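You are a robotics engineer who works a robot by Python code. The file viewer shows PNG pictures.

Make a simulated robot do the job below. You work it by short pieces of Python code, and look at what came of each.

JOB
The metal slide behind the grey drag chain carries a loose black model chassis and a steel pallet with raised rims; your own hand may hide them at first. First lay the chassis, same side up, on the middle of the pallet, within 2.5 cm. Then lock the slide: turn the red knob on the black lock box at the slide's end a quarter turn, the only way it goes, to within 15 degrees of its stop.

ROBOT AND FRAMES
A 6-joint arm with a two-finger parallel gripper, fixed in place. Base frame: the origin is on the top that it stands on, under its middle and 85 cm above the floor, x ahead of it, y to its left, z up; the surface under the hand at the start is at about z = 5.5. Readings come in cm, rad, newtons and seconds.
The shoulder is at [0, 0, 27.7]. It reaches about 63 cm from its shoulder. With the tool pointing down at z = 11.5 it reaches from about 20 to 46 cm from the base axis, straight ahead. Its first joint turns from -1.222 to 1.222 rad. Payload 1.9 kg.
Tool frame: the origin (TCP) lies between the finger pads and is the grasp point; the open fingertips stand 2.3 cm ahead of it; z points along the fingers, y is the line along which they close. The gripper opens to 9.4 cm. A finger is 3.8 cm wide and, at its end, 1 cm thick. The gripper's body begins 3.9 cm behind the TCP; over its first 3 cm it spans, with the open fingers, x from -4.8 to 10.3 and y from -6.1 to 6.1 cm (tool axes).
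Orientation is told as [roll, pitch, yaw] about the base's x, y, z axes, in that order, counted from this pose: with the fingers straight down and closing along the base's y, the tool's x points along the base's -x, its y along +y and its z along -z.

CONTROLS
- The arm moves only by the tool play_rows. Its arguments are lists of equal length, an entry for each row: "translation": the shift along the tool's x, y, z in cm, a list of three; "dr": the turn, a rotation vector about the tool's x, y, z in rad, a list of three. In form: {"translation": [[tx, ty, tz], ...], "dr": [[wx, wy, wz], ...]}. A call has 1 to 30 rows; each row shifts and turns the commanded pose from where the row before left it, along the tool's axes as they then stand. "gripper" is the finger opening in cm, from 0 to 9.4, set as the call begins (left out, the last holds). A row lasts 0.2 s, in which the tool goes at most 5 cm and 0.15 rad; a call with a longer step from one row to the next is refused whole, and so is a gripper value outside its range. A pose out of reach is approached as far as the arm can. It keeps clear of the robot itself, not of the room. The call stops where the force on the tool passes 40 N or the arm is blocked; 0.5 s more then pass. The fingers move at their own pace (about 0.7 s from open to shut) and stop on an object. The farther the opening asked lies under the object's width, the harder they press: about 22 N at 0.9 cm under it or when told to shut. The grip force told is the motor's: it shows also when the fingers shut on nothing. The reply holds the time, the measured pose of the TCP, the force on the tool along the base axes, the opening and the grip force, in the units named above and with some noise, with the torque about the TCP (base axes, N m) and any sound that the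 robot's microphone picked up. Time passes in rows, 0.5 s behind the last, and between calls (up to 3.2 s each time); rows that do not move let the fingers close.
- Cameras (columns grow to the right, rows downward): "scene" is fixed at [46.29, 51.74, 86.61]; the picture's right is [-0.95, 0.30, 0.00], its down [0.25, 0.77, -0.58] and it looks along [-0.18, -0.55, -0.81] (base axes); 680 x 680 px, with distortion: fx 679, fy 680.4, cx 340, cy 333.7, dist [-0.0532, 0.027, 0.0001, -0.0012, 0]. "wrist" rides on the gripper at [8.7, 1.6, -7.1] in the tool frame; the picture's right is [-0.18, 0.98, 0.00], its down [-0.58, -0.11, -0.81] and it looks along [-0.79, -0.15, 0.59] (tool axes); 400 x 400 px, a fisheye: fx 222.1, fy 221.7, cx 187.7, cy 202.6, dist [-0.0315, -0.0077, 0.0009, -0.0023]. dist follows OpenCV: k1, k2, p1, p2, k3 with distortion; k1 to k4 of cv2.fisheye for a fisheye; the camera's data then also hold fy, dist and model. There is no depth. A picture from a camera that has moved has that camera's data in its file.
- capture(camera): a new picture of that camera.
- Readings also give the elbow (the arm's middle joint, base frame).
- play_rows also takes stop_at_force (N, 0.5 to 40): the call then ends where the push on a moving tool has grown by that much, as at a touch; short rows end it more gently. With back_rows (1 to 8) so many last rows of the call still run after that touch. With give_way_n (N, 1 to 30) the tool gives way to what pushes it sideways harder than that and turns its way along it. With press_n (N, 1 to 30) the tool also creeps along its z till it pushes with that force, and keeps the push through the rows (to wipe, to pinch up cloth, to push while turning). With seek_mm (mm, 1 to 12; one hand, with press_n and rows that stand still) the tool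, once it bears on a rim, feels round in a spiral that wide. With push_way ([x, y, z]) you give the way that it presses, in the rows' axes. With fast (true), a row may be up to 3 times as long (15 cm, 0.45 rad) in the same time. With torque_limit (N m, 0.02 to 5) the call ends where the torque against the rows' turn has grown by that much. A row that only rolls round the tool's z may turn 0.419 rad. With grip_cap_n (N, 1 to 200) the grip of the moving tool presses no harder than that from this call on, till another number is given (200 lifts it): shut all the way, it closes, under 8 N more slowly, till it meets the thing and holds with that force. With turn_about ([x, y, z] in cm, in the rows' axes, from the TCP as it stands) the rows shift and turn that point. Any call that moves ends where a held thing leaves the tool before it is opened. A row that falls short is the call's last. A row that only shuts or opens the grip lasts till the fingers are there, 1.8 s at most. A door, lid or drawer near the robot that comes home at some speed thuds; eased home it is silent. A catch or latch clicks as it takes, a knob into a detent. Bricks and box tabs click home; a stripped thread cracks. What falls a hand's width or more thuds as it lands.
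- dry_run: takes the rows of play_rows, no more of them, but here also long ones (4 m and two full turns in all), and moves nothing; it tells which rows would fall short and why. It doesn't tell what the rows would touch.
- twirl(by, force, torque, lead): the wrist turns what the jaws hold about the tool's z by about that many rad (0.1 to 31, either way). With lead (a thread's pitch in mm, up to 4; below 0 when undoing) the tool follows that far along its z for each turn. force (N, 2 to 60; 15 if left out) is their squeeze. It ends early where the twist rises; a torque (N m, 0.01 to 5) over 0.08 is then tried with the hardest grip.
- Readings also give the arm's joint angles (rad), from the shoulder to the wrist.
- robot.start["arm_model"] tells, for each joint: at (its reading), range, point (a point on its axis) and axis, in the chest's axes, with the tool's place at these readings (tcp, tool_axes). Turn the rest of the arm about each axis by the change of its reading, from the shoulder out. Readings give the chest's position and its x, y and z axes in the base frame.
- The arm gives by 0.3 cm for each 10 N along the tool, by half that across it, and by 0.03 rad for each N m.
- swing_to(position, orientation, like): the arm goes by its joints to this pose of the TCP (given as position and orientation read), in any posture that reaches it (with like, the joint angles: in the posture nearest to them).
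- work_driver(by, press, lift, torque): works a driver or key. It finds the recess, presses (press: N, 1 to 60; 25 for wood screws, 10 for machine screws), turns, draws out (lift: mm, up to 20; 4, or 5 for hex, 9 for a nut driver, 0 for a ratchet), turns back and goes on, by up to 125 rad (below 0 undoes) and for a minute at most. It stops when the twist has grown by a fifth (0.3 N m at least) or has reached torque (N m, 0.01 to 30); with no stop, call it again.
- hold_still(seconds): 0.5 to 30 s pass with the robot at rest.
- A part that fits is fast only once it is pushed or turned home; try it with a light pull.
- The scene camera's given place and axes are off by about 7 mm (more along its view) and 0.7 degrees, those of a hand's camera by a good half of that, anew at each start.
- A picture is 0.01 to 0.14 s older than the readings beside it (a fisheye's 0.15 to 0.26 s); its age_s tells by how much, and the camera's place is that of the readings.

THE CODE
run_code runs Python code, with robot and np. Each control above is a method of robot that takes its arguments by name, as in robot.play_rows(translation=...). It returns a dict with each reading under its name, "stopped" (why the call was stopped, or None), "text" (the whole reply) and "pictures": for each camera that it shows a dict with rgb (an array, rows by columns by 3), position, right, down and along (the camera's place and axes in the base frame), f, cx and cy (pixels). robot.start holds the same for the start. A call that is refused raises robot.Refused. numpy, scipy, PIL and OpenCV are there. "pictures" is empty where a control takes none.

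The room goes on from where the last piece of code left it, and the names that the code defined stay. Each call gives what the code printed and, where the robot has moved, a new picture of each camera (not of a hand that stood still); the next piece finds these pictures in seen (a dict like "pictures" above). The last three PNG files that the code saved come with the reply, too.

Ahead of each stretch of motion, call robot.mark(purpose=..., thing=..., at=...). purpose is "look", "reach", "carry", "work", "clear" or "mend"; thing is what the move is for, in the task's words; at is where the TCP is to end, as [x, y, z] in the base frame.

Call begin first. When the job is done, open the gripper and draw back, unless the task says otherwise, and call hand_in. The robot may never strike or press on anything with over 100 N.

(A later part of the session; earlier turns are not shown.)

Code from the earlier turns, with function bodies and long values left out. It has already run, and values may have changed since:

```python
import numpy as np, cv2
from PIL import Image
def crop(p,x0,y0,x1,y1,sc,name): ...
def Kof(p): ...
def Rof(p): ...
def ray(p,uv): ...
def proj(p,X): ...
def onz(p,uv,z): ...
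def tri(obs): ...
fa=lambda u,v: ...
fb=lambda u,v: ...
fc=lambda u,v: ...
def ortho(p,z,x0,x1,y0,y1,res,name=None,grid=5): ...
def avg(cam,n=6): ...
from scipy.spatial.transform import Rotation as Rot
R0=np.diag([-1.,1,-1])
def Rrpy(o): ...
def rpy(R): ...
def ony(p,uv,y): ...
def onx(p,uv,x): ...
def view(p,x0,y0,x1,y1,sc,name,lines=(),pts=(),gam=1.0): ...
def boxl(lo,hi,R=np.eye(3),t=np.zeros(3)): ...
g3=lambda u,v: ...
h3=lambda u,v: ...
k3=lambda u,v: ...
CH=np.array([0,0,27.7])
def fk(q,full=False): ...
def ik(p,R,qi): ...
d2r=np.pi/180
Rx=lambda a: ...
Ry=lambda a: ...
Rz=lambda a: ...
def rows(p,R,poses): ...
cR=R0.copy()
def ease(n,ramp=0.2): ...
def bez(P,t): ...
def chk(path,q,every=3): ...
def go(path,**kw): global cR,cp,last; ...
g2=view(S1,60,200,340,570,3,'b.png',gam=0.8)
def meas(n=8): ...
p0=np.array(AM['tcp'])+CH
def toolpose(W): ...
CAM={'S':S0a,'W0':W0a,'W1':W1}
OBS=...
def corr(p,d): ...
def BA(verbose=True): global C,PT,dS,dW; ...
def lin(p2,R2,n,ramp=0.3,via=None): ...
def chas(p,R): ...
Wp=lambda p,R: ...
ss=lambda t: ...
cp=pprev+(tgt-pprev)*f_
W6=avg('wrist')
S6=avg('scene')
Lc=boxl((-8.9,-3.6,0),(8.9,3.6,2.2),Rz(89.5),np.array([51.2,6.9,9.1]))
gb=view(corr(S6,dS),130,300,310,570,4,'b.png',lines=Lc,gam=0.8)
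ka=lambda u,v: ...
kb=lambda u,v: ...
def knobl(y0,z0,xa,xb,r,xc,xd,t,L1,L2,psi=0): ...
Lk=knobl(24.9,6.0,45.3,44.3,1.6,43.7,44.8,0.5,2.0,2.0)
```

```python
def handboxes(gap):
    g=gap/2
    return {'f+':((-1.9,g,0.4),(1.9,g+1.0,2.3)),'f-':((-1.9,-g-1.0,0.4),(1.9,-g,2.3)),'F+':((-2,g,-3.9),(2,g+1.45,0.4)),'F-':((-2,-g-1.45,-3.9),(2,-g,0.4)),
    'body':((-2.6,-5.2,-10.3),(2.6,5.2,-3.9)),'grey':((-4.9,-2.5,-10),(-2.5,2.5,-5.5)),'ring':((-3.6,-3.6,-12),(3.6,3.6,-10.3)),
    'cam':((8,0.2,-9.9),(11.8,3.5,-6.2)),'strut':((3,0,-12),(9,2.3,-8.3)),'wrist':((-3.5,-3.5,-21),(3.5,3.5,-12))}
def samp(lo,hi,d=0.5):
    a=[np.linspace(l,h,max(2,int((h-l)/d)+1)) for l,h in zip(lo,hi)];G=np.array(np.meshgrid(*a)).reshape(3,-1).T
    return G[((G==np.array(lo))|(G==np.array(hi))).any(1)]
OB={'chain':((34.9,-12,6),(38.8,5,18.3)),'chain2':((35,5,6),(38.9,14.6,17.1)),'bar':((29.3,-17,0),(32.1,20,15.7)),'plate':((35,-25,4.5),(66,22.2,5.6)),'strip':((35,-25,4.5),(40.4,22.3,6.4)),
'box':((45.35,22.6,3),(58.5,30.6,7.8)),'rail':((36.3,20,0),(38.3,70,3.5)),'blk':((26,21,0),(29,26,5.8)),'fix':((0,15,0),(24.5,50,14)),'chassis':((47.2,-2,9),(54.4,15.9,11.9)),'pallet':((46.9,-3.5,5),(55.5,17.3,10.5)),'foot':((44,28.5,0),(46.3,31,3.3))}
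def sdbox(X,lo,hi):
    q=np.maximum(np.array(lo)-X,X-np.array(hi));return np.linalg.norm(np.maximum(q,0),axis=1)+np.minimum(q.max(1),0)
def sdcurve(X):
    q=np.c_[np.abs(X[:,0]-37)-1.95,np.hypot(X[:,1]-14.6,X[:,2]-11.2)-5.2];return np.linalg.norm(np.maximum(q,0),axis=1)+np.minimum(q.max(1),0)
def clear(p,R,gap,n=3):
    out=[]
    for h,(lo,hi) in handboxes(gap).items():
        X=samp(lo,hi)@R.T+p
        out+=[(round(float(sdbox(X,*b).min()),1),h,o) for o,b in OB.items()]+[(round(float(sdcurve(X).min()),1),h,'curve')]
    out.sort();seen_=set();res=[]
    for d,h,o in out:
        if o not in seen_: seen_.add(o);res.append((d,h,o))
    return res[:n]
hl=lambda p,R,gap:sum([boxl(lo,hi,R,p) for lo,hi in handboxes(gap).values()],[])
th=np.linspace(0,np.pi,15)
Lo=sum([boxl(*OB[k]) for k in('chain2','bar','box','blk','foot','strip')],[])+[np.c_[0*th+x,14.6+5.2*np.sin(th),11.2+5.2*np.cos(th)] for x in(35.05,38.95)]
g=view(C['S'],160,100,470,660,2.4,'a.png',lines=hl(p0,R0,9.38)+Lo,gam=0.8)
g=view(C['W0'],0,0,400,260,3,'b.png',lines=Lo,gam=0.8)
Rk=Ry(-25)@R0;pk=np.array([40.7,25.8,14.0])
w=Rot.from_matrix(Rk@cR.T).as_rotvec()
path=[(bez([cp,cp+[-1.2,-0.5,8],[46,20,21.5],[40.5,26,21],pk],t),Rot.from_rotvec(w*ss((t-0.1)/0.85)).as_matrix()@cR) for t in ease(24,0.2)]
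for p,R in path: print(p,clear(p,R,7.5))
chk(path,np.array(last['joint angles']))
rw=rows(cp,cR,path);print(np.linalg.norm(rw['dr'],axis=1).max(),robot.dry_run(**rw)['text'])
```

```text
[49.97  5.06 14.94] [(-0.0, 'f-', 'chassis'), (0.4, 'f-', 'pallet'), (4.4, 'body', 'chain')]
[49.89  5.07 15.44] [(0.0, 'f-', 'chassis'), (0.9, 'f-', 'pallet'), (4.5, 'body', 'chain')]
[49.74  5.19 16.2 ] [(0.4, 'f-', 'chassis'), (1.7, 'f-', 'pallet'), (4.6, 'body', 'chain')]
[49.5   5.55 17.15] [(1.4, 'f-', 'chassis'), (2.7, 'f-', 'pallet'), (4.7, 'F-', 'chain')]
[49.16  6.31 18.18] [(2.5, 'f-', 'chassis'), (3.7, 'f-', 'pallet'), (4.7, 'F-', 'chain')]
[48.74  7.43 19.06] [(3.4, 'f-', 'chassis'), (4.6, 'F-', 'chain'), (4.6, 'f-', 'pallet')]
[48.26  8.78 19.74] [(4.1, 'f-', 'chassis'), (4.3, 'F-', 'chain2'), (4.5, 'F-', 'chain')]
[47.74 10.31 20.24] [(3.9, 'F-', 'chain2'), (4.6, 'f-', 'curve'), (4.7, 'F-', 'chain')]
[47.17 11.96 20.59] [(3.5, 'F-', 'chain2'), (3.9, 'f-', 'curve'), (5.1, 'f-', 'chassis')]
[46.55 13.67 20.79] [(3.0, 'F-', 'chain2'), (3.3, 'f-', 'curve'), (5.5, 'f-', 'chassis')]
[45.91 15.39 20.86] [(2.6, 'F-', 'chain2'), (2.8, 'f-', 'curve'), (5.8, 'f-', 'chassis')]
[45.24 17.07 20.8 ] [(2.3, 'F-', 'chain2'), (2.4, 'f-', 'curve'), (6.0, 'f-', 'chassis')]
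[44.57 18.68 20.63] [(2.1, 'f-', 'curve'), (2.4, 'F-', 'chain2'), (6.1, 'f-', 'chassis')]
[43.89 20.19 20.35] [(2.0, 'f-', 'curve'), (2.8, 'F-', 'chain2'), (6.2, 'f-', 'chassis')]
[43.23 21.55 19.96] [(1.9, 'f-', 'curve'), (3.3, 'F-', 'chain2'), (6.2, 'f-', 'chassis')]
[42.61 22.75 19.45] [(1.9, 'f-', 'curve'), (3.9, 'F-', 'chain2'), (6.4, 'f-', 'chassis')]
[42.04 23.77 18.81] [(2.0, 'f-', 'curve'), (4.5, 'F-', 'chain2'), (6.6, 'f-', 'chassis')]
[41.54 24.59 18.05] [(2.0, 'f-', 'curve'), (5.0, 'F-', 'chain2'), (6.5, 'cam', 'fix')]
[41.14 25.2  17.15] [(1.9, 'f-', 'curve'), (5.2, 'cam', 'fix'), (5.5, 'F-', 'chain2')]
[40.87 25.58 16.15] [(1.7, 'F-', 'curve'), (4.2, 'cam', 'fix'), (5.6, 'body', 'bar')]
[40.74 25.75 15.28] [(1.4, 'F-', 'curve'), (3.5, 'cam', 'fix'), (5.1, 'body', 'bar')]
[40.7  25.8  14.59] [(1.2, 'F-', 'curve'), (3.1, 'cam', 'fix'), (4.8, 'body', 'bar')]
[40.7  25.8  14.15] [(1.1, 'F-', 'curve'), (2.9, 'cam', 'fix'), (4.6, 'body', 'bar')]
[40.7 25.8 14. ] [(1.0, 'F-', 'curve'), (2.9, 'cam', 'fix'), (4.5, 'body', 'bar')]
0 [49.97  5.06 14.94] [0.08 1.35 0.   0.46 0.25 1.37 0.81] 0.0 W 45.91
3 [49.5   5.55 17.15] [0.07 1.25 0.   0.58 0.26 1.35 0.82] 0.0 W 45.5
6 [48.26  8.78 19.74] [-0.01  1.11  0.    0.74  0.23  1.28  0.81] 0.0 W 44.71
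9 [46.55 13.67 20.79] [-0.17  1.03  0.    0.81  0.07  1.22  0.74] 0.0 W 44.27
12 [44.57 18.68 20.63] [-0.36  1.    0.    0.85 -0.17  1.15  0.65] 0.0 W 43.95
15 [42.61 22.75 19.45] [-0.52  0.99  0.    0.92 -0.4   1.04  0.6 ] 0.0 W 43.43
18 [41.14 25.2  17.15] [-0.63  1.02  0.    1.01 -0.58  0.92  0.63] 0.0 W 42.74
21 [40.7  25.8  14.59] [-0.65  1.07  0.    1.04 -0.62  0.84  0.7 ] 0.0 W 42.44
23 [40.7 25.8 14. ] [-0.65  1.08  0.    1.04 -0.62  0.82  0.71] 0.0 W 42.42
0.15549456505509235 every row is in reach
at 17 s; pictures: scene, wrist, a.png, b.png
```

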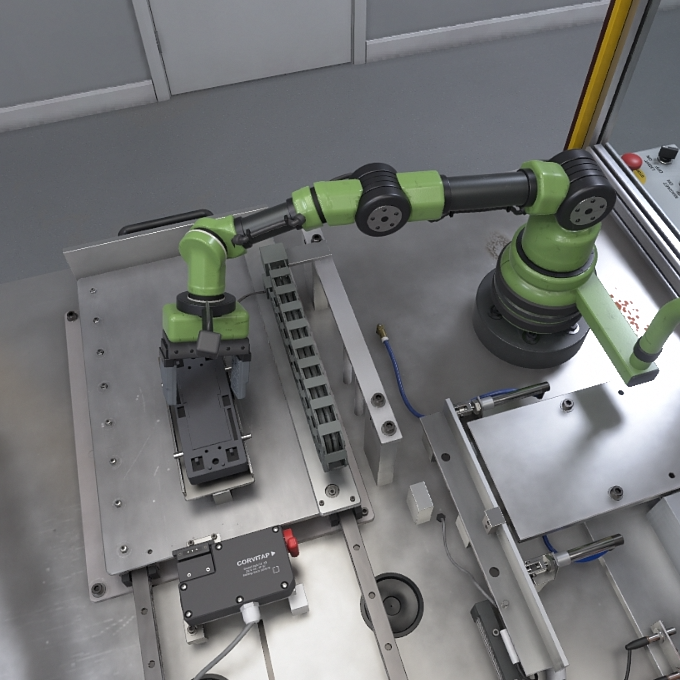

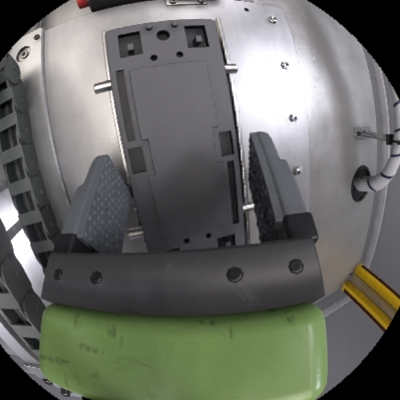

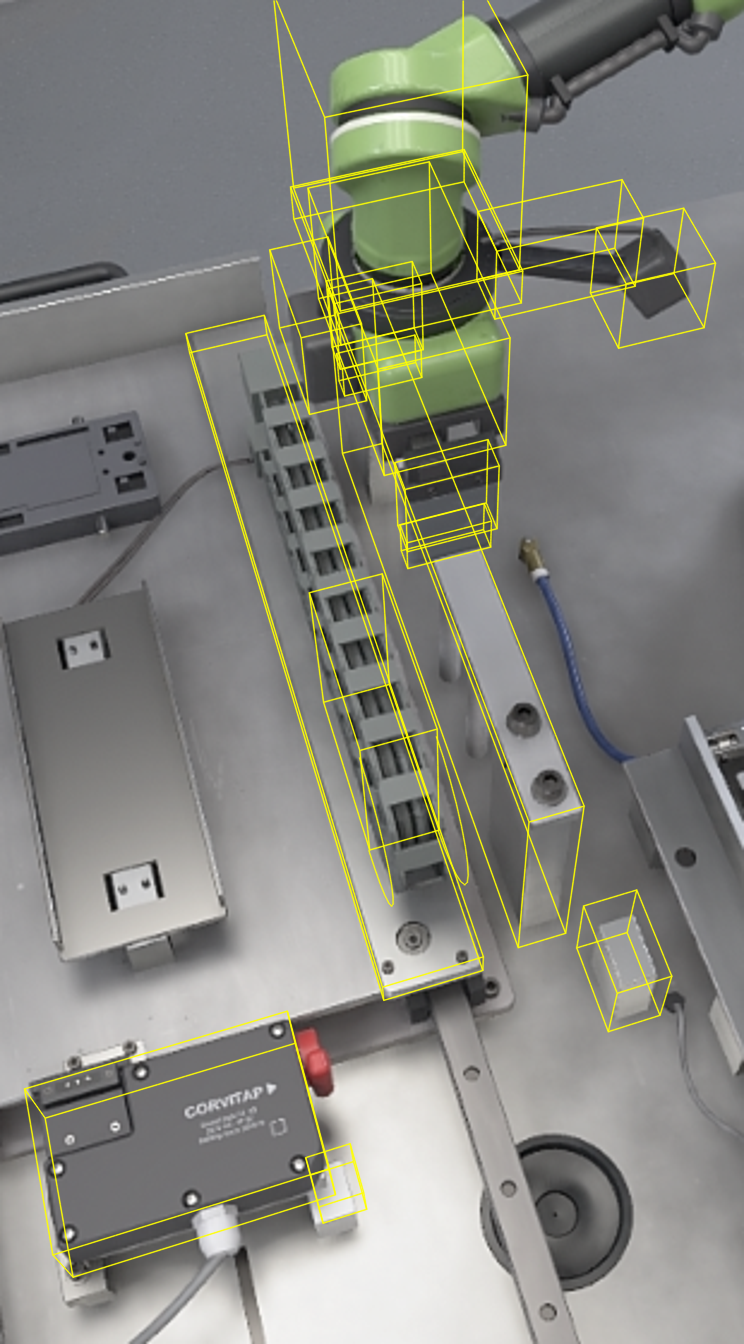

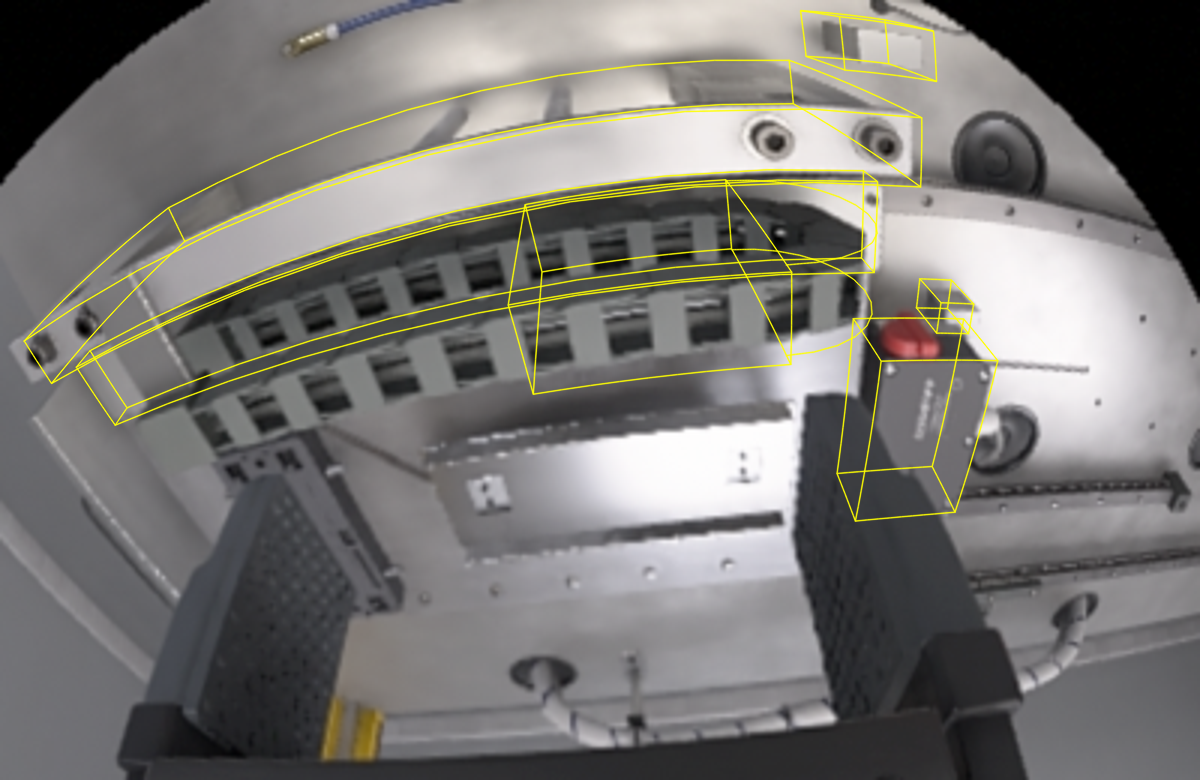

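```python
up=cp+[-1.15,0.3,3.7]
robot.mark(purpose='clear',thing='black model chassis',at=up.round(1).tolist())
go(lin(up,cR,4))
Rk=Ry(-25)@R0;pk=np.array([41.0,26.2,13.8])
w=Rot.from_matrix(Rk@cR.T).as_rotvec()
path=[(bez([cp,[47.5,17,22],[41,26.5,22],pk],t),Rot.from_rotvec(w*t).as_matrix()@cR) for t in ease(19,0.2)]
cl=[clear(p,R,7.5 if i<4 else 4.4,1)[0] for i,(p,R) in enumerate(path)];print(cl)
rw=rows(cp,cR,path);t=robot.dry_run(**rw)['text'];print(np.linalg.norm(rw['dr'],axis=1).max(),t)
if min(cl)[0]>1.8 and 'every row' in t:
    robot.mark(purpose='reach',thing='red knob on the lock box',at=pk.tolist())
    go(path,gripper=4.4)
    W7=avg('wrist',10);S7=avg('scene')
    ga=view(corr(W7,dW),0,0,400,280,3,'a.png',gam=0.7)
    u=proj(corr(W7,dW),[44.3,25,6])[0].astype(int);print(u)
    gk=view(corr(W7,dW),u[0]-45,u[1]-40,u[0]+45,u[1]+40,11,'b.png',gam=0.7)
```

```text
clock: 17.8
position: [48.85, 5.26, 18.46]
orientation: [0.347, 0.532, -1.398]
wrist_force: [-0.6, 0.2, 0.3]
moment: [0.0, -0.03, -0.01]
finger_gap: 7.45
grasp_force: 0.0
joint angles: [0.079, 1.166, 0.0, 0.703, 0.288, 1.314, 0.798]
elbow: [24.44, -1.94, 35.53]
joints allow a turn about the tool's z of: [2.094, -3.665]
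chest position: [0.02, -0.0, 27.67]
chest axes: [[1.0, 0.0, 0.0], [0.0, 1.0, 0.0], [0.0, 0.0, 1.0]]
stopped None | cmd [48.84  5.37 18.47] [0.346, 0.531, -1.399]
[(2.9, 'f-', 'chassis'), (3.2, 'f-', 'chassis'), (3.6, 'f-', 'chassis'), (4.0, 'F-', 'chain2'), (4.6, 'f-', 'chassis'), (4.5, 'F-', 'chain2'), (4.2, 'F-', 'chain2'), (4.1, 'f-', 'curve'), (3.9, 'f-', 'curve'), (3.8, 'f-', 'curve'), (3.9, 'f-', 'curve'), (4.0, 'f-', 'curve'), (4.0, 'f-', 'curve'), (3.9, 'f-', 'curve'), (3.8, 'F-', 'curve'), (3.5, 'F-', 'curve'), (3.2, 'F-', 'curve'), (3.0, 'F-', 'curve'), (2.9, 'F-', 'curve')]
0.11141259135007284 every row is in reach
clock: 21.9
position: [40.99, 26.25, 13.85]
orientation: [0.004, -0.438, 0.001]
wrist_force: [0.6, 0.0, 0.1]
moment: [-0.01, 0.05, 0.02]
finger_gap: 4.33
grasp_force: 0.0
joint angles: [-0.658, 1.107, 0.0, 0.993, -0.618, 0.843, 0.691]
elbow: [19.02, 14.64, 37.22]
joints allow a turn about the tool's z of: [2.269, -3.665]
chest position: [0.02, -0.0, 27.67]
chest axes: [[1.0, 0.0, 0.0], [0.0, 1.0, 0.0], [0.0, 0.0, 1.0]]
stopped None | cmd [41.  26.2 13.8] [-0.0, -0.436, 0.0]
[166 109]
at 22 s; pictures: scene, wrist, a.png, b.png
```

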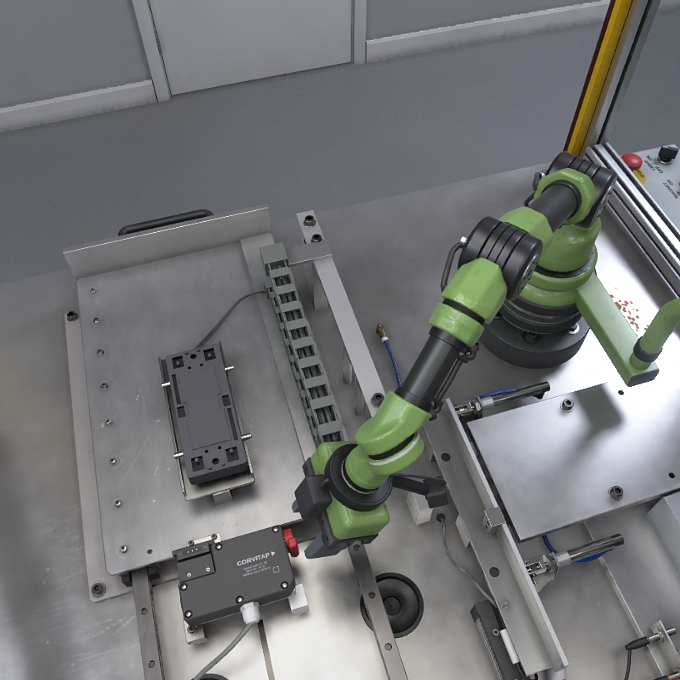

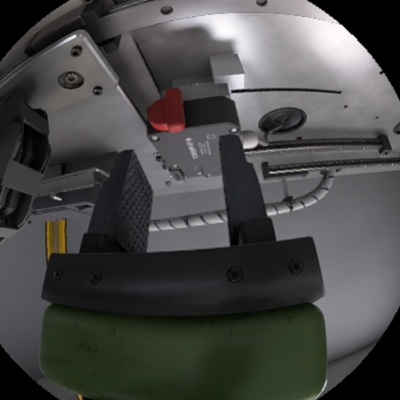

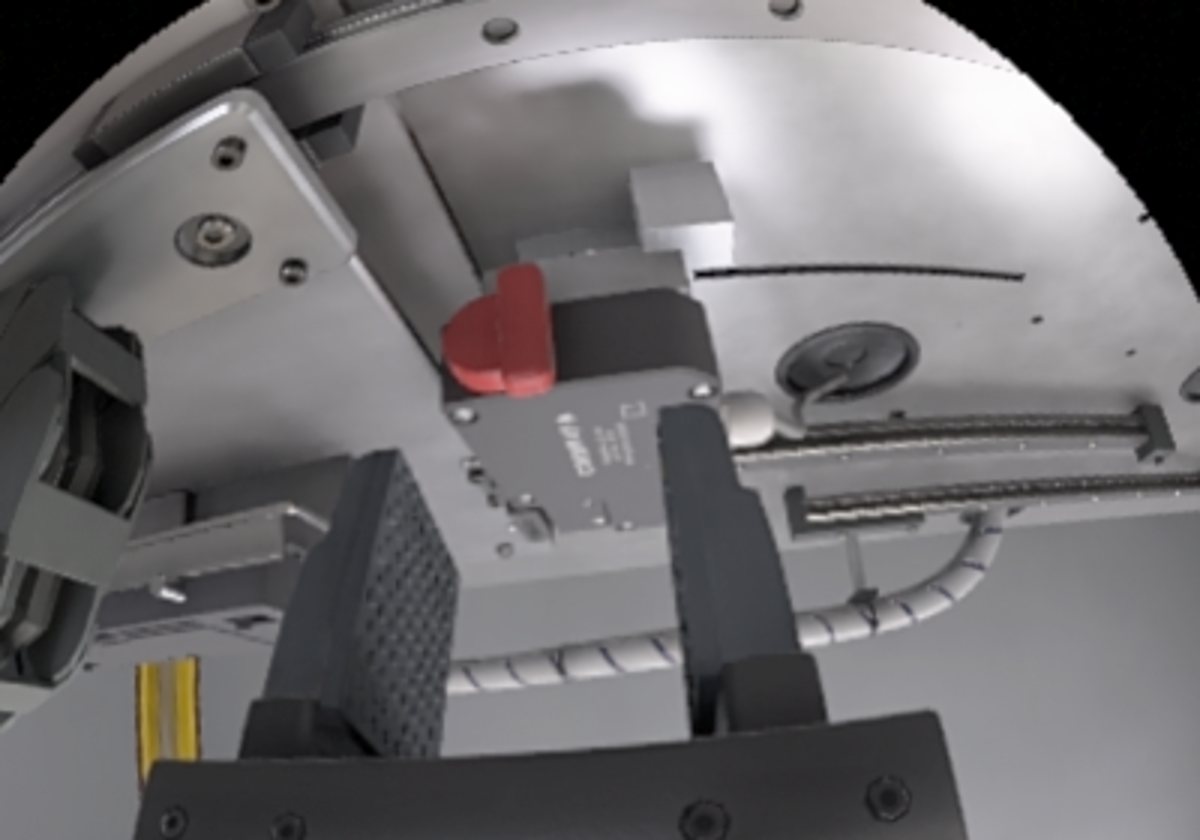

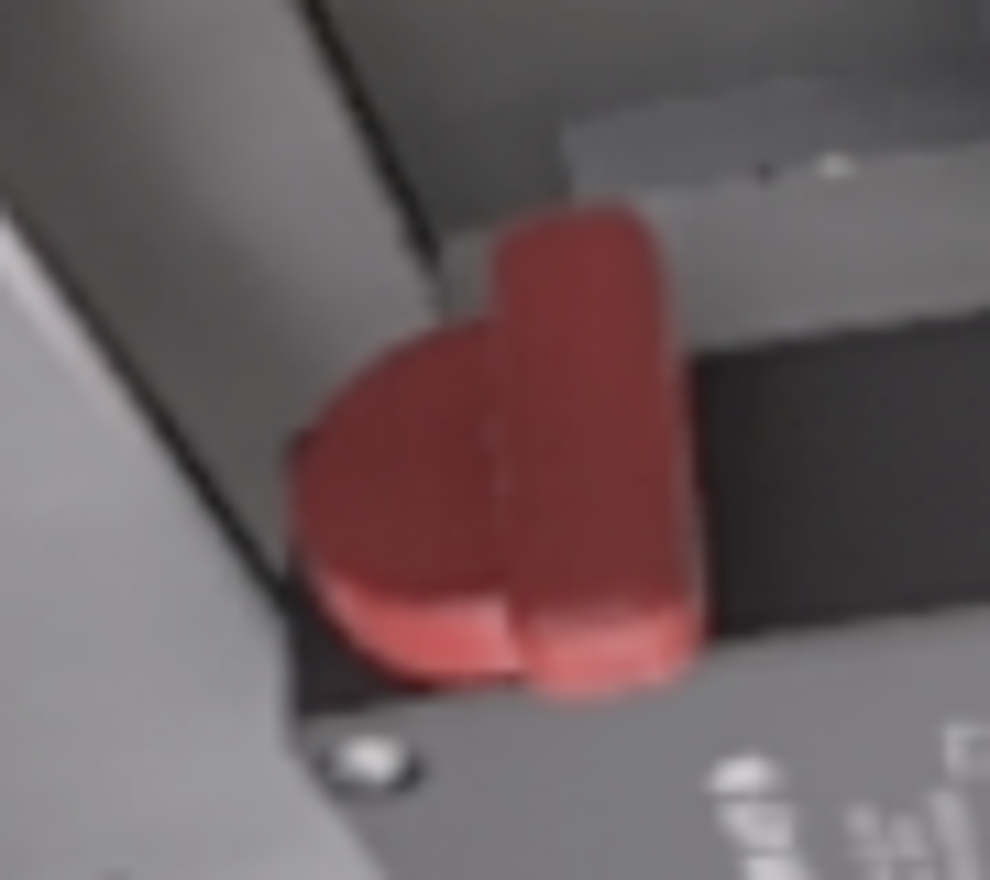

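```python
CAM['W7']=W7
for n,uv in {'small':(229,153),'small2':(293,272),'big':(213,237),'rail1':(500,30),'rail2':(786,6),'boxscrew2':(702,391),'boxscrew4':(625,526),'s8':(505,550)}.items(): OBS[n]['W7']=g3(*uv)
OBS['boxscrew1']['W7']=gk(368,766)
OBS['n_h3']={'S':OBS['n_h3']['S'],'W6':OBS['n_h3']['W6']}
BA(False)
for n in('small','small2','big','rail1','boxscrew1','boxscrew2','boxscrew4'):print(n,PT[n],[round(float(np.linalg.norm(proj(C[c],PT[n])[0]-uv)),1) for c,uv in OBS[n].items()])
def orthox(p,x,name,y0=21,y1=29,z0=2,z1=10,res=0.009,gam=0.6,polys=()):
    Y,Z=np.meshgrid(np.arange(y1,y0,-res),np.arange(z1,z0,-res))
    uv=proj(p,np.c_[np.full(Y.size,x),Y.ravel(),Z.ravel()]).astype(np.float32)
    a=(255*(p['rgb']/255.)**gam).astype(np.uint8)
    im=np.ascontiguousarray(cv2.remap(a,uv[:,0].reshape(Y.shape),uv[:,1].reshape(Y.shape),cv2.INTER_CUBIC))
    for y in np.arange(np.ceil(y0),y1):
        cv2.putText(im,'%g'%y,(int((y1-y)/res)-8,12),0,0.45,(0,255,255),1)
        for z in np.arange(np.ceil(z0),z1): cv2.drawMarker(im,(int(round((y1-y)/res)),int(round((z1-z)/res))),(255,255,0),cv2.MARKER_CROSS,7)
    for z in np.arange(np.ceil(z0),z1): cv2.putText(im,'%g'%z,(2,int((z1-z)/res)+4),0,0.45,(0,255,255),1)
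    for Q in polys: cv2.polylines(im,[np.round(np.c_[(y1-Q[:,0])/res,(z1-Q[:,1])/res]).astype(np.int32)],True,(0,255,0),1,cv2.LINE_AA)
    Image.fromarray(im).save(name)
orthox(C['W7'],44.25,'a.png');orthox(C['W7'],44.05,'b.png')
kc=lambda u,v:(270+(u+.5)/16-.5,515+(v+.5)/16-.5)
print('bar -x',onz(C['S'],kc(438,440),7.8),onz(C['S'],kc(465,610),4),'bar +x',onz(C['S'],kc(283,440),7.8),'disc',onz(C['S'],kc(360,300),7.3),onz(C['S'],kc(215,310),7.3))
```

```text
cost 179.86385948813768 dS [0.5  0.28 0.2 ] [0.4  0.87 0.28] dW [ 0.4  -0.27  0.19] [0.13 0.01 0.21]
kn [-1.74  0.11]
kn [-0.95 -0.97]
small [35.93 21.97  6.29] [0.1, 0.0, 0.1, 0.1]
small2 [39.74 21.36  6.28] [0.2, 0.1, 0.2, 0.1]
big [38.03 20.17  5.98] [0.2, 0.2, 0.2, 0.1]
rail1 [36.92 26.83  2.95] [0.2, 0.6, 0.3]
boxscrew1 [45.93 23.4   7.42] [0.3, 0.1, 0.3, 0.3]
boxscrew2 [46.5  29.99  7.42] [0.4, 0.1, 0.3]
boxscrew4 [57.49 29.83  7.72] [1.6, 0.4, 22.2]
bar -x [43.9  25.75  7.8 ] [43.94 25.8   4.  ] bar +x [44.98 25.42  7.8 ] disc [44.17 24.4   7.3 ] [45.21 24.16  7.3 ]
at 22 s; pictures: a.png, b.png
```

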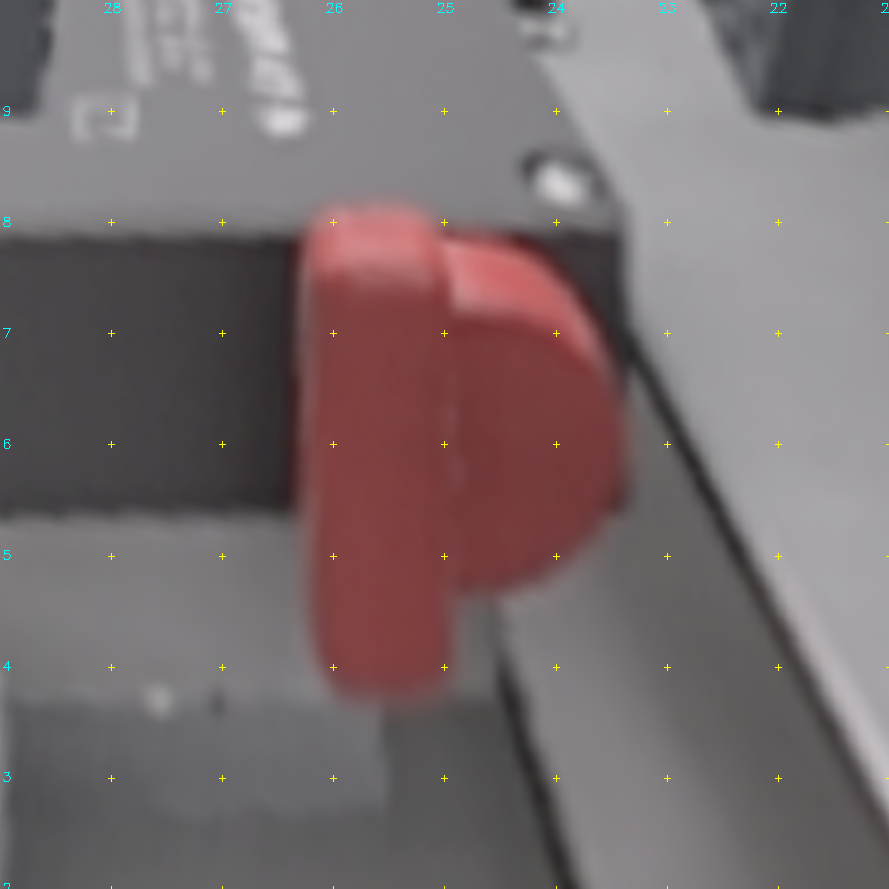

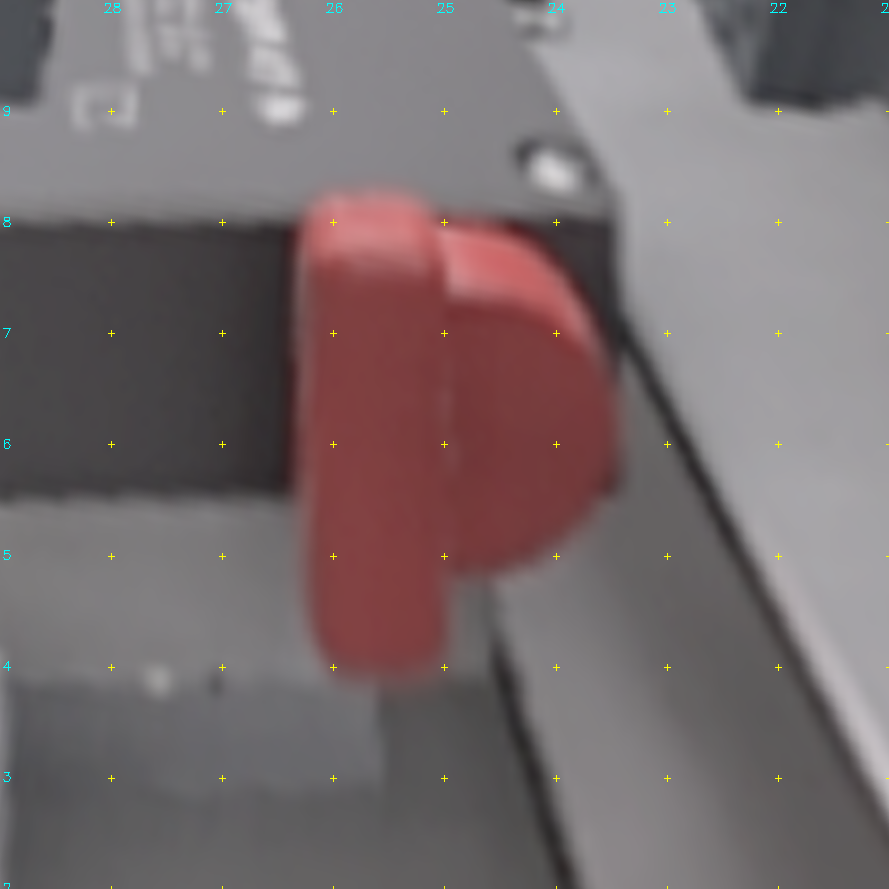

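```python
OBS['boxscrew4'].pop('W7');OBS.pop('n_h3')
BA(False)
for n in('small','small2','big','rail1','boxscrew1','boxscrew2','boxscrew4','hole8','speaker'):print(n,PT[n],[round(float(np.linalg.norm(proj(C[c],PT[n])[0]-uv)),1) for c,uv in OBS[n].items()])
print('bar -x',onz(C['S'],kc(438,440),7.7),'bar +x',onz(C['S'],kc(283,440),7.7),'disc',onz(C['S'],kc(360,300),7.2),'box',onz(C['S'],ka(250,250),7.4),onz(C['S'],ka(398,880),7.4))
print('tool from picture',toolpose(W7)[0],'fk',fk(np.array(last['joint angles']))[0],'cmd',cp, 'BA shift',C['W7']['position']-corr(W7,dW)['position'])
KY,KZ=24.72,5.93
def kpoly(psi,dy=0,dz=0):
    # psi>0: top toward -y (clockwise seen from the robot)
    th=np.linspace(0,2*np.pi,50);disc=np.c_[KY+1.33*np.cos(th),KZ+1.33*np.sin(th)]
    r=.35;B=[]
    for (a,b),t0 in zip([(1.53-r,1.9-r),(.2+r,1.9-r),(.2+r,-1.95+r),(1.53-r,-1.95+r)],[0,90,180,270]):
        t=(t0+np.linspace(0,90,6))*d2r;B.append(np.c_[a+r*np.cos(t),b+r*np.sin(t)])
    c_,s_=np.cos(psi*d2r),np.sin(psi*d2r)
    return [disc+[dy,dz],np.vstack(B)@np.array([[c_,s_],[-s_,c_]])+[KY+dy,KZ+dz]]
orthox(C['W7'],44.12,'a.png',polys=kpoly(0))
Lf=boxl((-1.9,2.165,0.4),(1.9,3.165,2.3),cR,cp)+boxl((-1.9,-3.165,0.4),(1.9,-2.165,2.3),cR,cp)
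g=view(C['W7'],0,60,300,250,4,'b.png',lines=Lf+Lo[-2:],gam=0.6)
def kpose(psi,al,be,roll=0,s=1.3,off=0,xc=44.85):
    R=Rx(be)@Ry(-al)@Rz(roll)@R0;rf=0.15
    n=1.53+rf+off;c_,s_=np.cos(psi*d2r),np.sin(psi*d2r)
    E=np.array([44.2,KY+n*c_-s*s_,KZ+n*s_+s*c_])
    ex=-1.9+(xc-44.2)/np.cos(al*d2r)
    return E-R@np.array([ex,-1+rf,2.3-rf]),R
for al,be,roll in[(25,0,0),(20,0,0),(18,3,0),(16,5,0),(14,3,0)]:
    print(al,be,roll)
    for psi in(0,45,90):
        p,R=kpose(psi,al,be,roll);print('  ',psi,p,round(np.linalg.norm(Wp(p,R)-CH),2),clear(p,R,0))
```

```text
cost 64.10854265229418 dS [0.52 0.34 0.19] [0.34 0.89 0.34] dW [ 0.4  -0.27  0.18] [0.15 0.04 0.26]
kn [-1.76  0.18]
kn [-0.87 -0.95]
small [35.9  21.96  6.31] [0.1, 0.1, 0.1, 0.1]
small2 [39.71 21.35  6.3 ] [0.2, 0.1, 0.2, 0.0]
big [38.   20.16  6.01] [0.2, 0.2, 0.2, 0.1]
rail1 [36.9  26.81  2.98] [0.2, 0.5, 0.3]
boxscrew1 [45.9  23.38  7.45] [0.2, 0.2, 0.2, 0.2]
boxscrew2 [46.46 29.97  7.44] [0.2, 0.2, 0.1]
boxscrew4 [57.49 29.94  7.52] [0.1, 0.2]
hole8 [61.04 20.95  5.49] [0.1, 0.2, 0.1]
speaker [34.52 33.95 -0.75] [0.4, 0.8]
bar -x [43.86 25.71  7.7 ] bar +x [44.95 25.38  7.7 ] disc [44.14 24.35  7.2 ] box [45.23 23.09  7.4 ] [45.38 29.48  7.4 ]
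tool from picture [40.94 26.31 13.94] fk [40.97 26.26 13.81] cmd [41.  26.2 13.8] BA shift [ 0.03 -0.02 -0.  ]
25 0 0
   0 [42.22 27.25  8.68] 44.65 [(0.4, 'f+', 'box'), (2.3, 'body', 'curve'), (2.8, 'cam', 'fix')]
   45 [42.22 25.84  9.49] 43.74 [(0.6, 'f+', 'box'), (0.9, 'body', 'curve'), (2.8, 'F-', 'strip')]
   90 [42.22 24.27  9.06] 42.87 [(-0.7, 'body', 'curve'), (0.4, 'f+', 'box'), (1.2, 'f-', 'plate')]
20 0 0
   0 [42.33 27.25  8.84] 45.75 [(0.4, 'f+', 'box'), (2.3, 'body', 'curve'), (3.4, 'cam', 'fix')]
   45 [42.33 25.84  9.64] 44.88 [(0.6, 'f+', 'box'), (1.0, 'body', 'curve'), (2.7, 'f-', 'strip')]
   90 [42.33 24.27  9.22] 44.02 [(-0.5, 'body', 'curve'), (0.4, 'f+', 'box'), (1.3, 'f-', 'plate')]
18 3 0
   0 [42.38 27.16  8.94] 45.68 [(0.5, 'f+', 'box'), (2.0, 'body', 'curve'), (3.6, 'f+', 'foot')]
   45 [42.38 25.75  9.75] 44.84 [(0.5, 'f-', 'box'), (0.7, 'body', 'curve'), (2.8, 'f-', 'strip')]
   90 [42.38 24.18  9.32] 44.01 [(-0.6, 'body', 'curve'), (0.5, 'f+', 'box'), (1.4, 'f-', 'plate')]
16 5 0
   0 [42.43 27.1   9.03] 45.81 [(0.5, 'f+', 'box'), (1.9, 'body', 'curve'), (3.7, 'f+', 'foot')]
   45 [42.43 25.68  9.83] 44.99 [(0.5, 'f-', 'box'), (0.6, 'body', 'curve'), (2.8, 'f-', 'strip')]
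   90 [42.43 24.12  9.41] 44.18 [(-0.5, 'body', 'curve'), (0.5, 'f+', 'box'), (1.4, 'f-', 'strip')]
14 3 0
   0 [42.49 27.16  9.06] 46.65 [(0.5, 'f+', 'box'), (2.0, 'body', 'curve'), (3.7, 'f+', 'foot')]
   45 [42.49 25.74  9.87] 45.83 [(0.5, 'f-', 'box'), (0.8, 'body', 'curve'), (2.8, 'f-', 'strip')]
   90 [42.49 24.18  9.44] 45.02 [(-0.3, 'body', 'curve'), (0.5, 'f+', 'box'), (1.3, 'f-', 'strip')]
at 22 s; pictures: a.png, b.png
```

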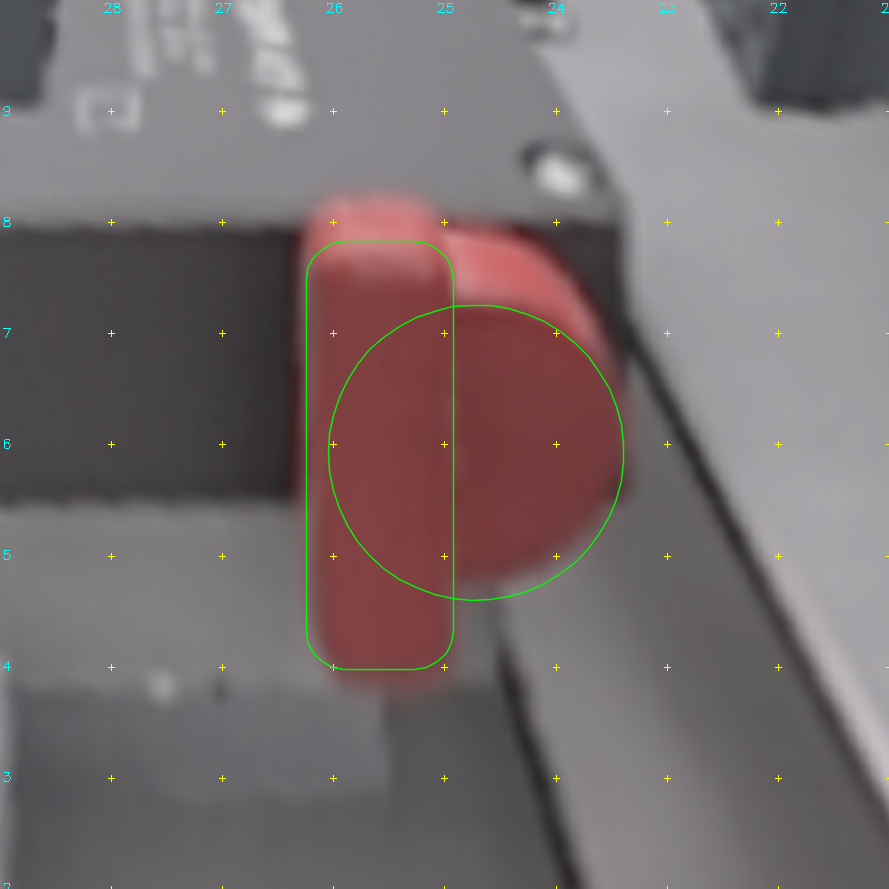

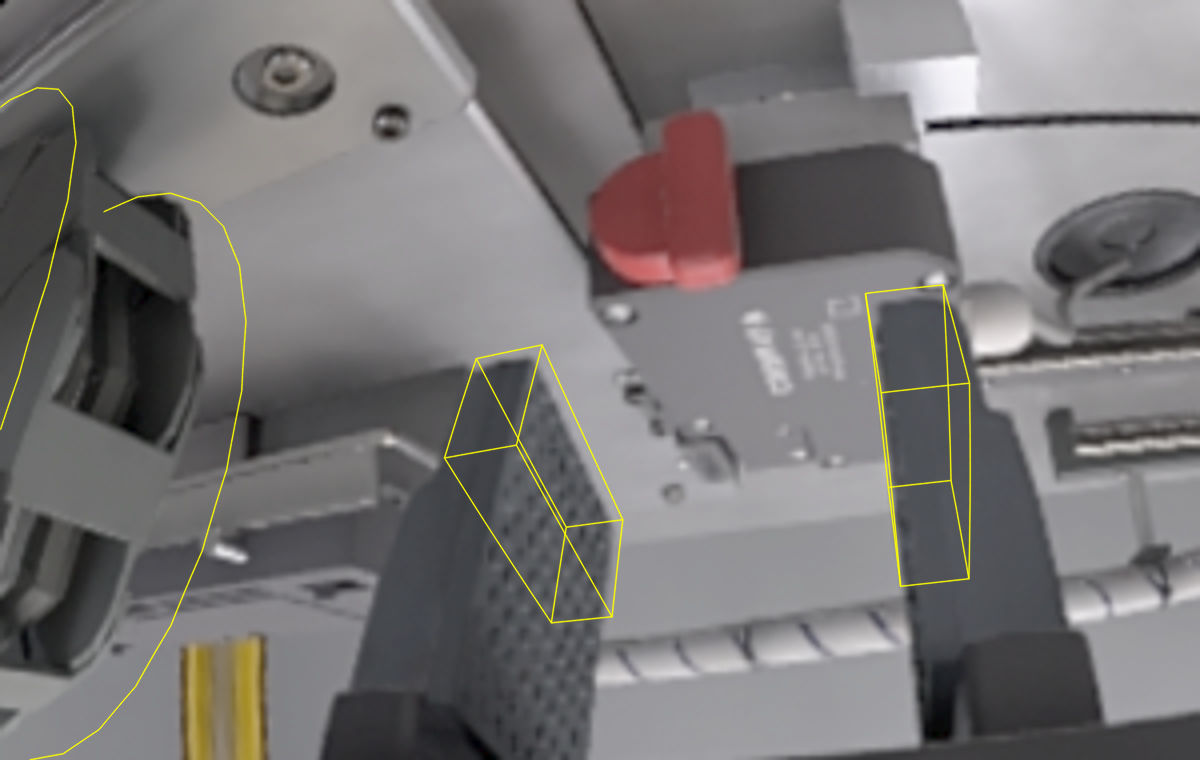

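```python
Wt=dict(C['W7']);Wt['position']=cR.T@(C['W7']['position']-cp)
for k in('right','down','along'):Wt[k]=cR.T@C['W7'][k]
for uv in (g3(150,763),g3(938,712)): print('body corner',onz(Wt,uv,-3.9),onx(Wt,uv,2.5))
for uv in ((41,350),(328,350)): print('green',onx(Wt,uv,2.2))
print(tri([(C['S'],h3(298,785)),(C['W7'],g(165,448))]),tri([(C['S'],h3(344,774)),(C['W7'],g(48,402))]))
for uv in ((190,230),(202,365),(180,470),(135,565),(110,650)): print('chain edge',onx(C['W7'],g(*uv),38.4))
print(onz(C['S'],h3(279,790),12.5),onz(C['S'],h3(262,690),15.8))
gg=view(C['S'],305,415,365,485,12,'a.png',gam=0.7)
```

```text
body corner [ 1.94 -5.54 -3.9 ] [ 2.5  -4.91 -4.15]
body corner [ 1.84  5.11 -3.9 ] [ 2.5   4.8  -4.19]
green [ 2.2  -4.88 -8.25]
green [ 2.2   4.84 -7.85]
(array([37.97, 19.15, 12.28]), [0.13, 0.13]) (array([35.99, 19.07, 12.21]), [0.03, 0.03])
chain edge [38.4  18.44  8.26]
chain edge [38.4  19.42 10.92]
chain edge [38.4  19.25 12.45]
chain edge [38.4  18.39 13.67]
chain edge [38.4  17.87 14.81]
[38.68 19.12 12.5 ] [38.48 16.39 15.8 ]
at 22 s; pictures: a.png
```

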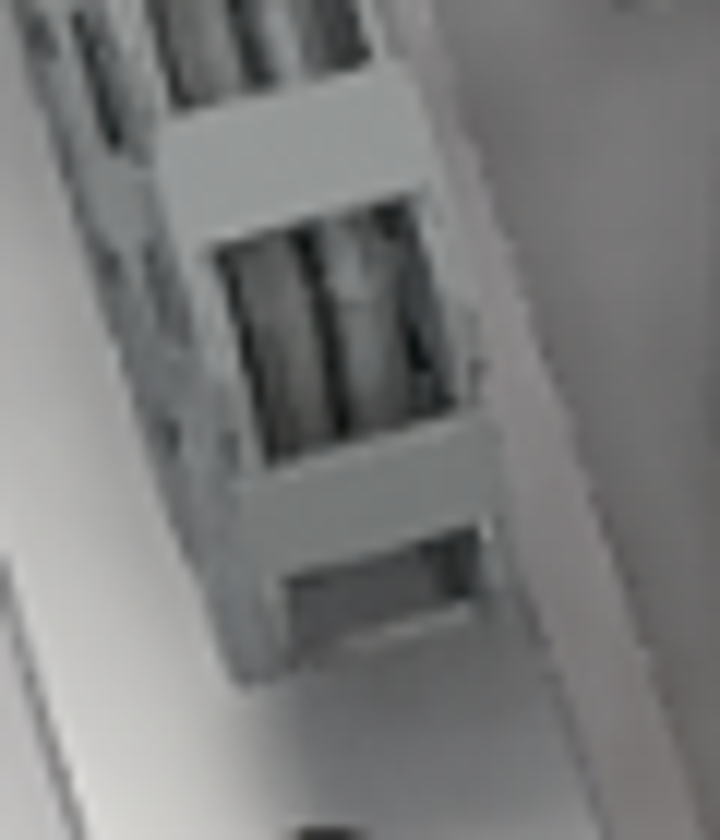

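```python
def sdcurve(X):
    q=np.c_[np.abs(X[:,0]-37)-1.55,np.hypot(X[:,1]-14.6,X[:,2]-11.2)-4.95];return np.linalg.norm(np.maximum(q,0),axis=1)+np.minimum(q.max(1),0)
_hb=handboxes
def handboxes(gap):
    h=_hb(gap);h['body']=((-2.55,-4.95,-10.3),(2.55,4.95,-3.9));return h
OB['box']=((45.22,22.6,3),(58.5,30.6,7.5));KY=24.68
kp=lambda psi,**k:kpose(psi,20-6*min(psi,90)/90,1.0,9*min(psi,90)/90,**k)
for psi in(0,15,30,45,60,75,90,100):
    p,R=kp(psi);print('  ',psi,p,round(np.linalg.norm(Wp(p,R)-CH),2),clear(p,R,0))
p,R=kp(0,off=0.3)
path=lin(p,R,8,via=[[41.9,27.6,11.5]])
print([clear(a,b,0,1)[0] for a,b in path])
t=robot.dry_run(**rows(cp,cR,path+[kp(a) for a in range(0,100,10)]))['text'];print(t)
if 'every row' in t:
    robot.mark(purpose='reach',thing='red knob on the lock box',at=p.round(1).tolist())
    go(path,gripper=0)
    W8=avg('wrist');W8c=corr(W8,dW)
    orthox(W8c,44.1,'a.png',polys=kpoly(0))
    print(toolpose(W8)[0],fk(np.array(last['joint angles']))[0])
```

```text
0 [42.33 27.18  8.85] 45.55 [(0.3, 'f+', 'box'), (2.6, 'body', 'curve'), (3.4, 'cam', 'fix')]
   15 [42.33 26.76  9.27] 45.49 [(0.4, 'f+', 'box'), (2.2, 'body', 'curve'), (3.5, 'F-', 'strip')]
   30 [42.34 26.24  9.56] 45.4 [(0.6, 'f+', 'box'), (1.7, 'body', 'curve'), (3.1, 'f-', 'strip')]
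   45 [42.34 25.67  9.73] 45.3 [(0.7, 'f+', 'box'), (1.3, 'body', 'curve'), (2.5, 'f-', 'strip')]
   60 [42.35 25.08  9.75] 45.21 [(0.7, 'f+', 'box'), (1.0, 'body', 'curve'), (2.0, 'f-', 'strip')]
   75 [42.36 24.51  9.63] 45.14 [(0.5, 'f-', 'box'), (0.8, 'body', 'curve'), (1.4, 'f-', 'strip')]
   90 [42.37 24.    9.38] 45.12 [(0.3, 'f-', 'box'), (0.8, 'body', 'curve'), (1.0, 'f-', 'strip')]
   100 [42.37 23.72  9.13] 44.99 [(0.3, 'f-', 'box'), (0.7, 'body', 'curve'), (0.9, 'f-', 'plate')]
[(3.1, 'cam', 'fix'), (3.1, 'cam', 'fix'), (3.2, 'cam', 'fix'), (2.6, 'f+', 'box'), (1.7, 'f+', 'box'), (0.8, 'f+', 'box'), (0.3, 'f+', 'box'), (0.3, 'f+', 'box')]
every row is in reach
clock: 23.9
position: [42.42, 27.41, 8.85]
orientation: [0.019, -0.35, -0.002]
wrist_force: [0.3, 0.3, 0.5]
moment: [0.02, -0.01, -0.01]
finger_gap: 0.01
grasp_force: 17.2
joint angles: [-0.641, 1.407, 0.0, 0.531, -0.534, 1.08, 0.469]
elbow: [20.22, 15.3, 29.3]
joints allow a turn about the tool's z of: [2.443, -3.491]
chest position: [0.02, -0.0, 27.67]
chest axes: [[1.0, 0.0, 0.0], [0.0, 1.0, 0.0], [0.0, 0.0, 1.0]]
stopped None | cmd [42.33 27.48  8.85] [0.019, -0.349, -0.006]
[42.35 27.61  8.93] [42.26 27.55  8.82]
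at 24 s; pictures: scene, wrist, a.png
```

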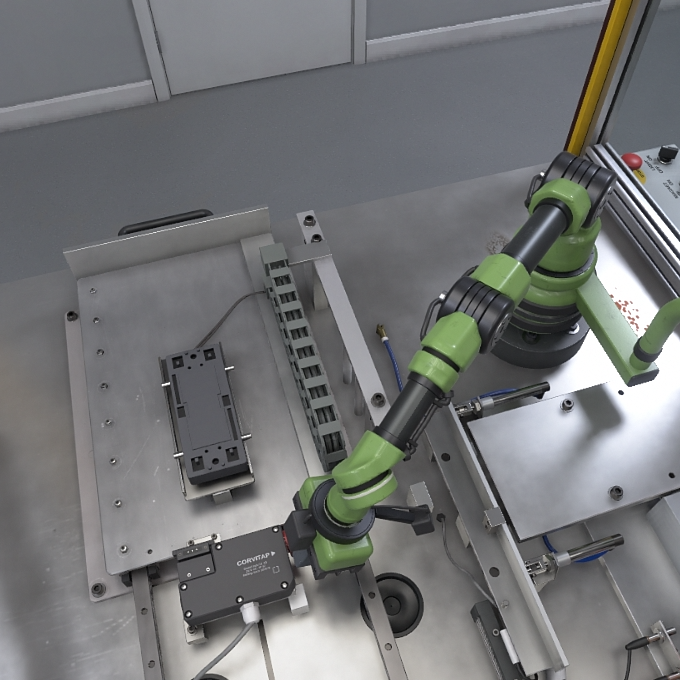

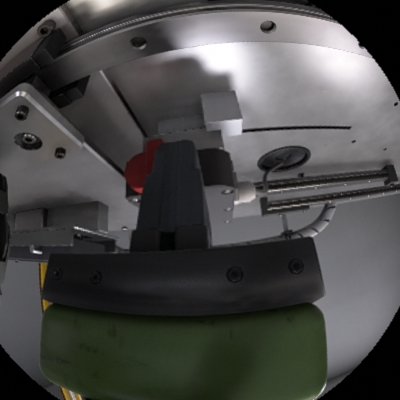

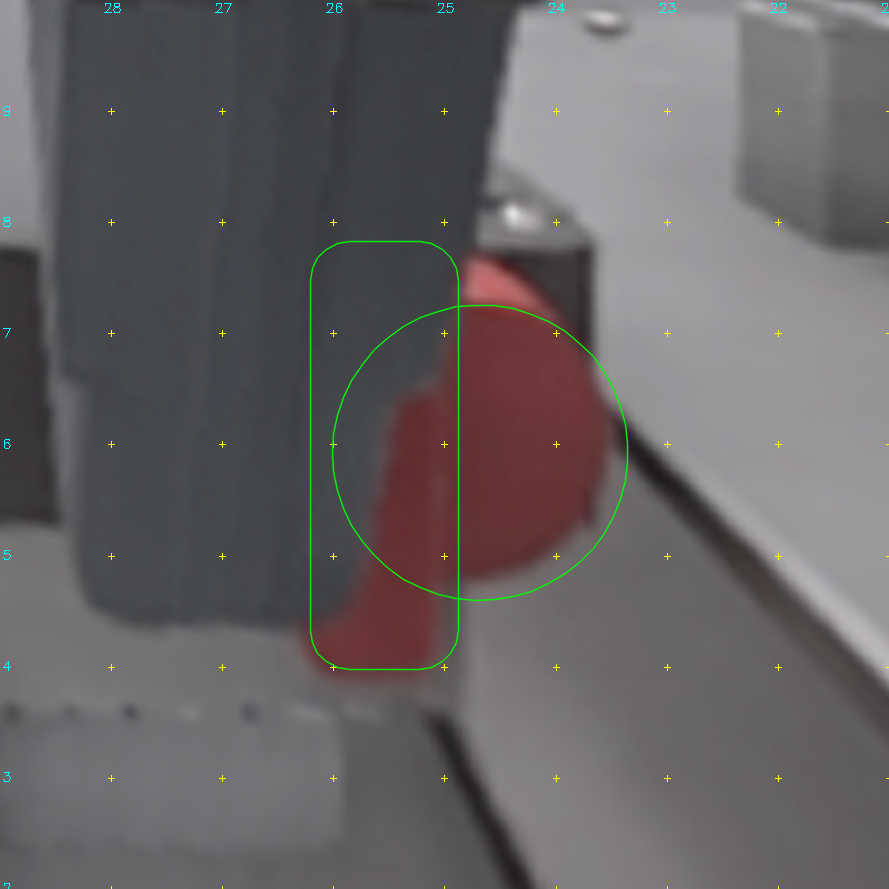

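```python
angs=[2,5,8,12,16,21,26,32,38,44,50,56,62,68,73,78,82,85,88,90]
path=[kp(0,off=0.15),kp(0)]+[kp(a) for a in angs]
robot.mark(purpose='work',thing='red knob, quarter turn',at=path[-1][0].round(1).tolist())
prev=(cp.copy(),cR.copy())
go(path,stop_at_force=8)
W9=avg('wrist');W9c=corr(W9,dW)
orthox(W9c,44.1,'a.png',polys=kpoly(0))
print(toolpose(W9)[0],fk(np.array(last['joint angles']))[0])
```

```text
clock: 28.8
position: [42.34, 24.03, 9.47]
orientation: [-0.019, -0.243, 0.154]
wrist_force: [-0.2, 1.1, 1.8]
moment: [0.0, -0.06, 0.04]
finger_gap: 0.01
grasp_force: 17.1
joint angles: [-0.555, 1.319, 0.0, 0.674, -0.435, 1.094, 0.178]
elbow: [21.81, 13.51, 31.87]
joints allow a turn about the tool's z of: [2.793, -3.142]
chest position: [0.02, -0.0, 27.67]
chest axes: [[1.0, 0.0, 0.0], [0.0, 1.0, 0.0], [0.0, 0.0, 1.0]]
heard: click
stopped None | cmd [42.37 24.    9.38] [-0.021, -0.244, 0.158]
[42.27 24.12  9.48] [42.3  24.04  9.49]
at 29 s; pictures: scene, wrist, a.png
```

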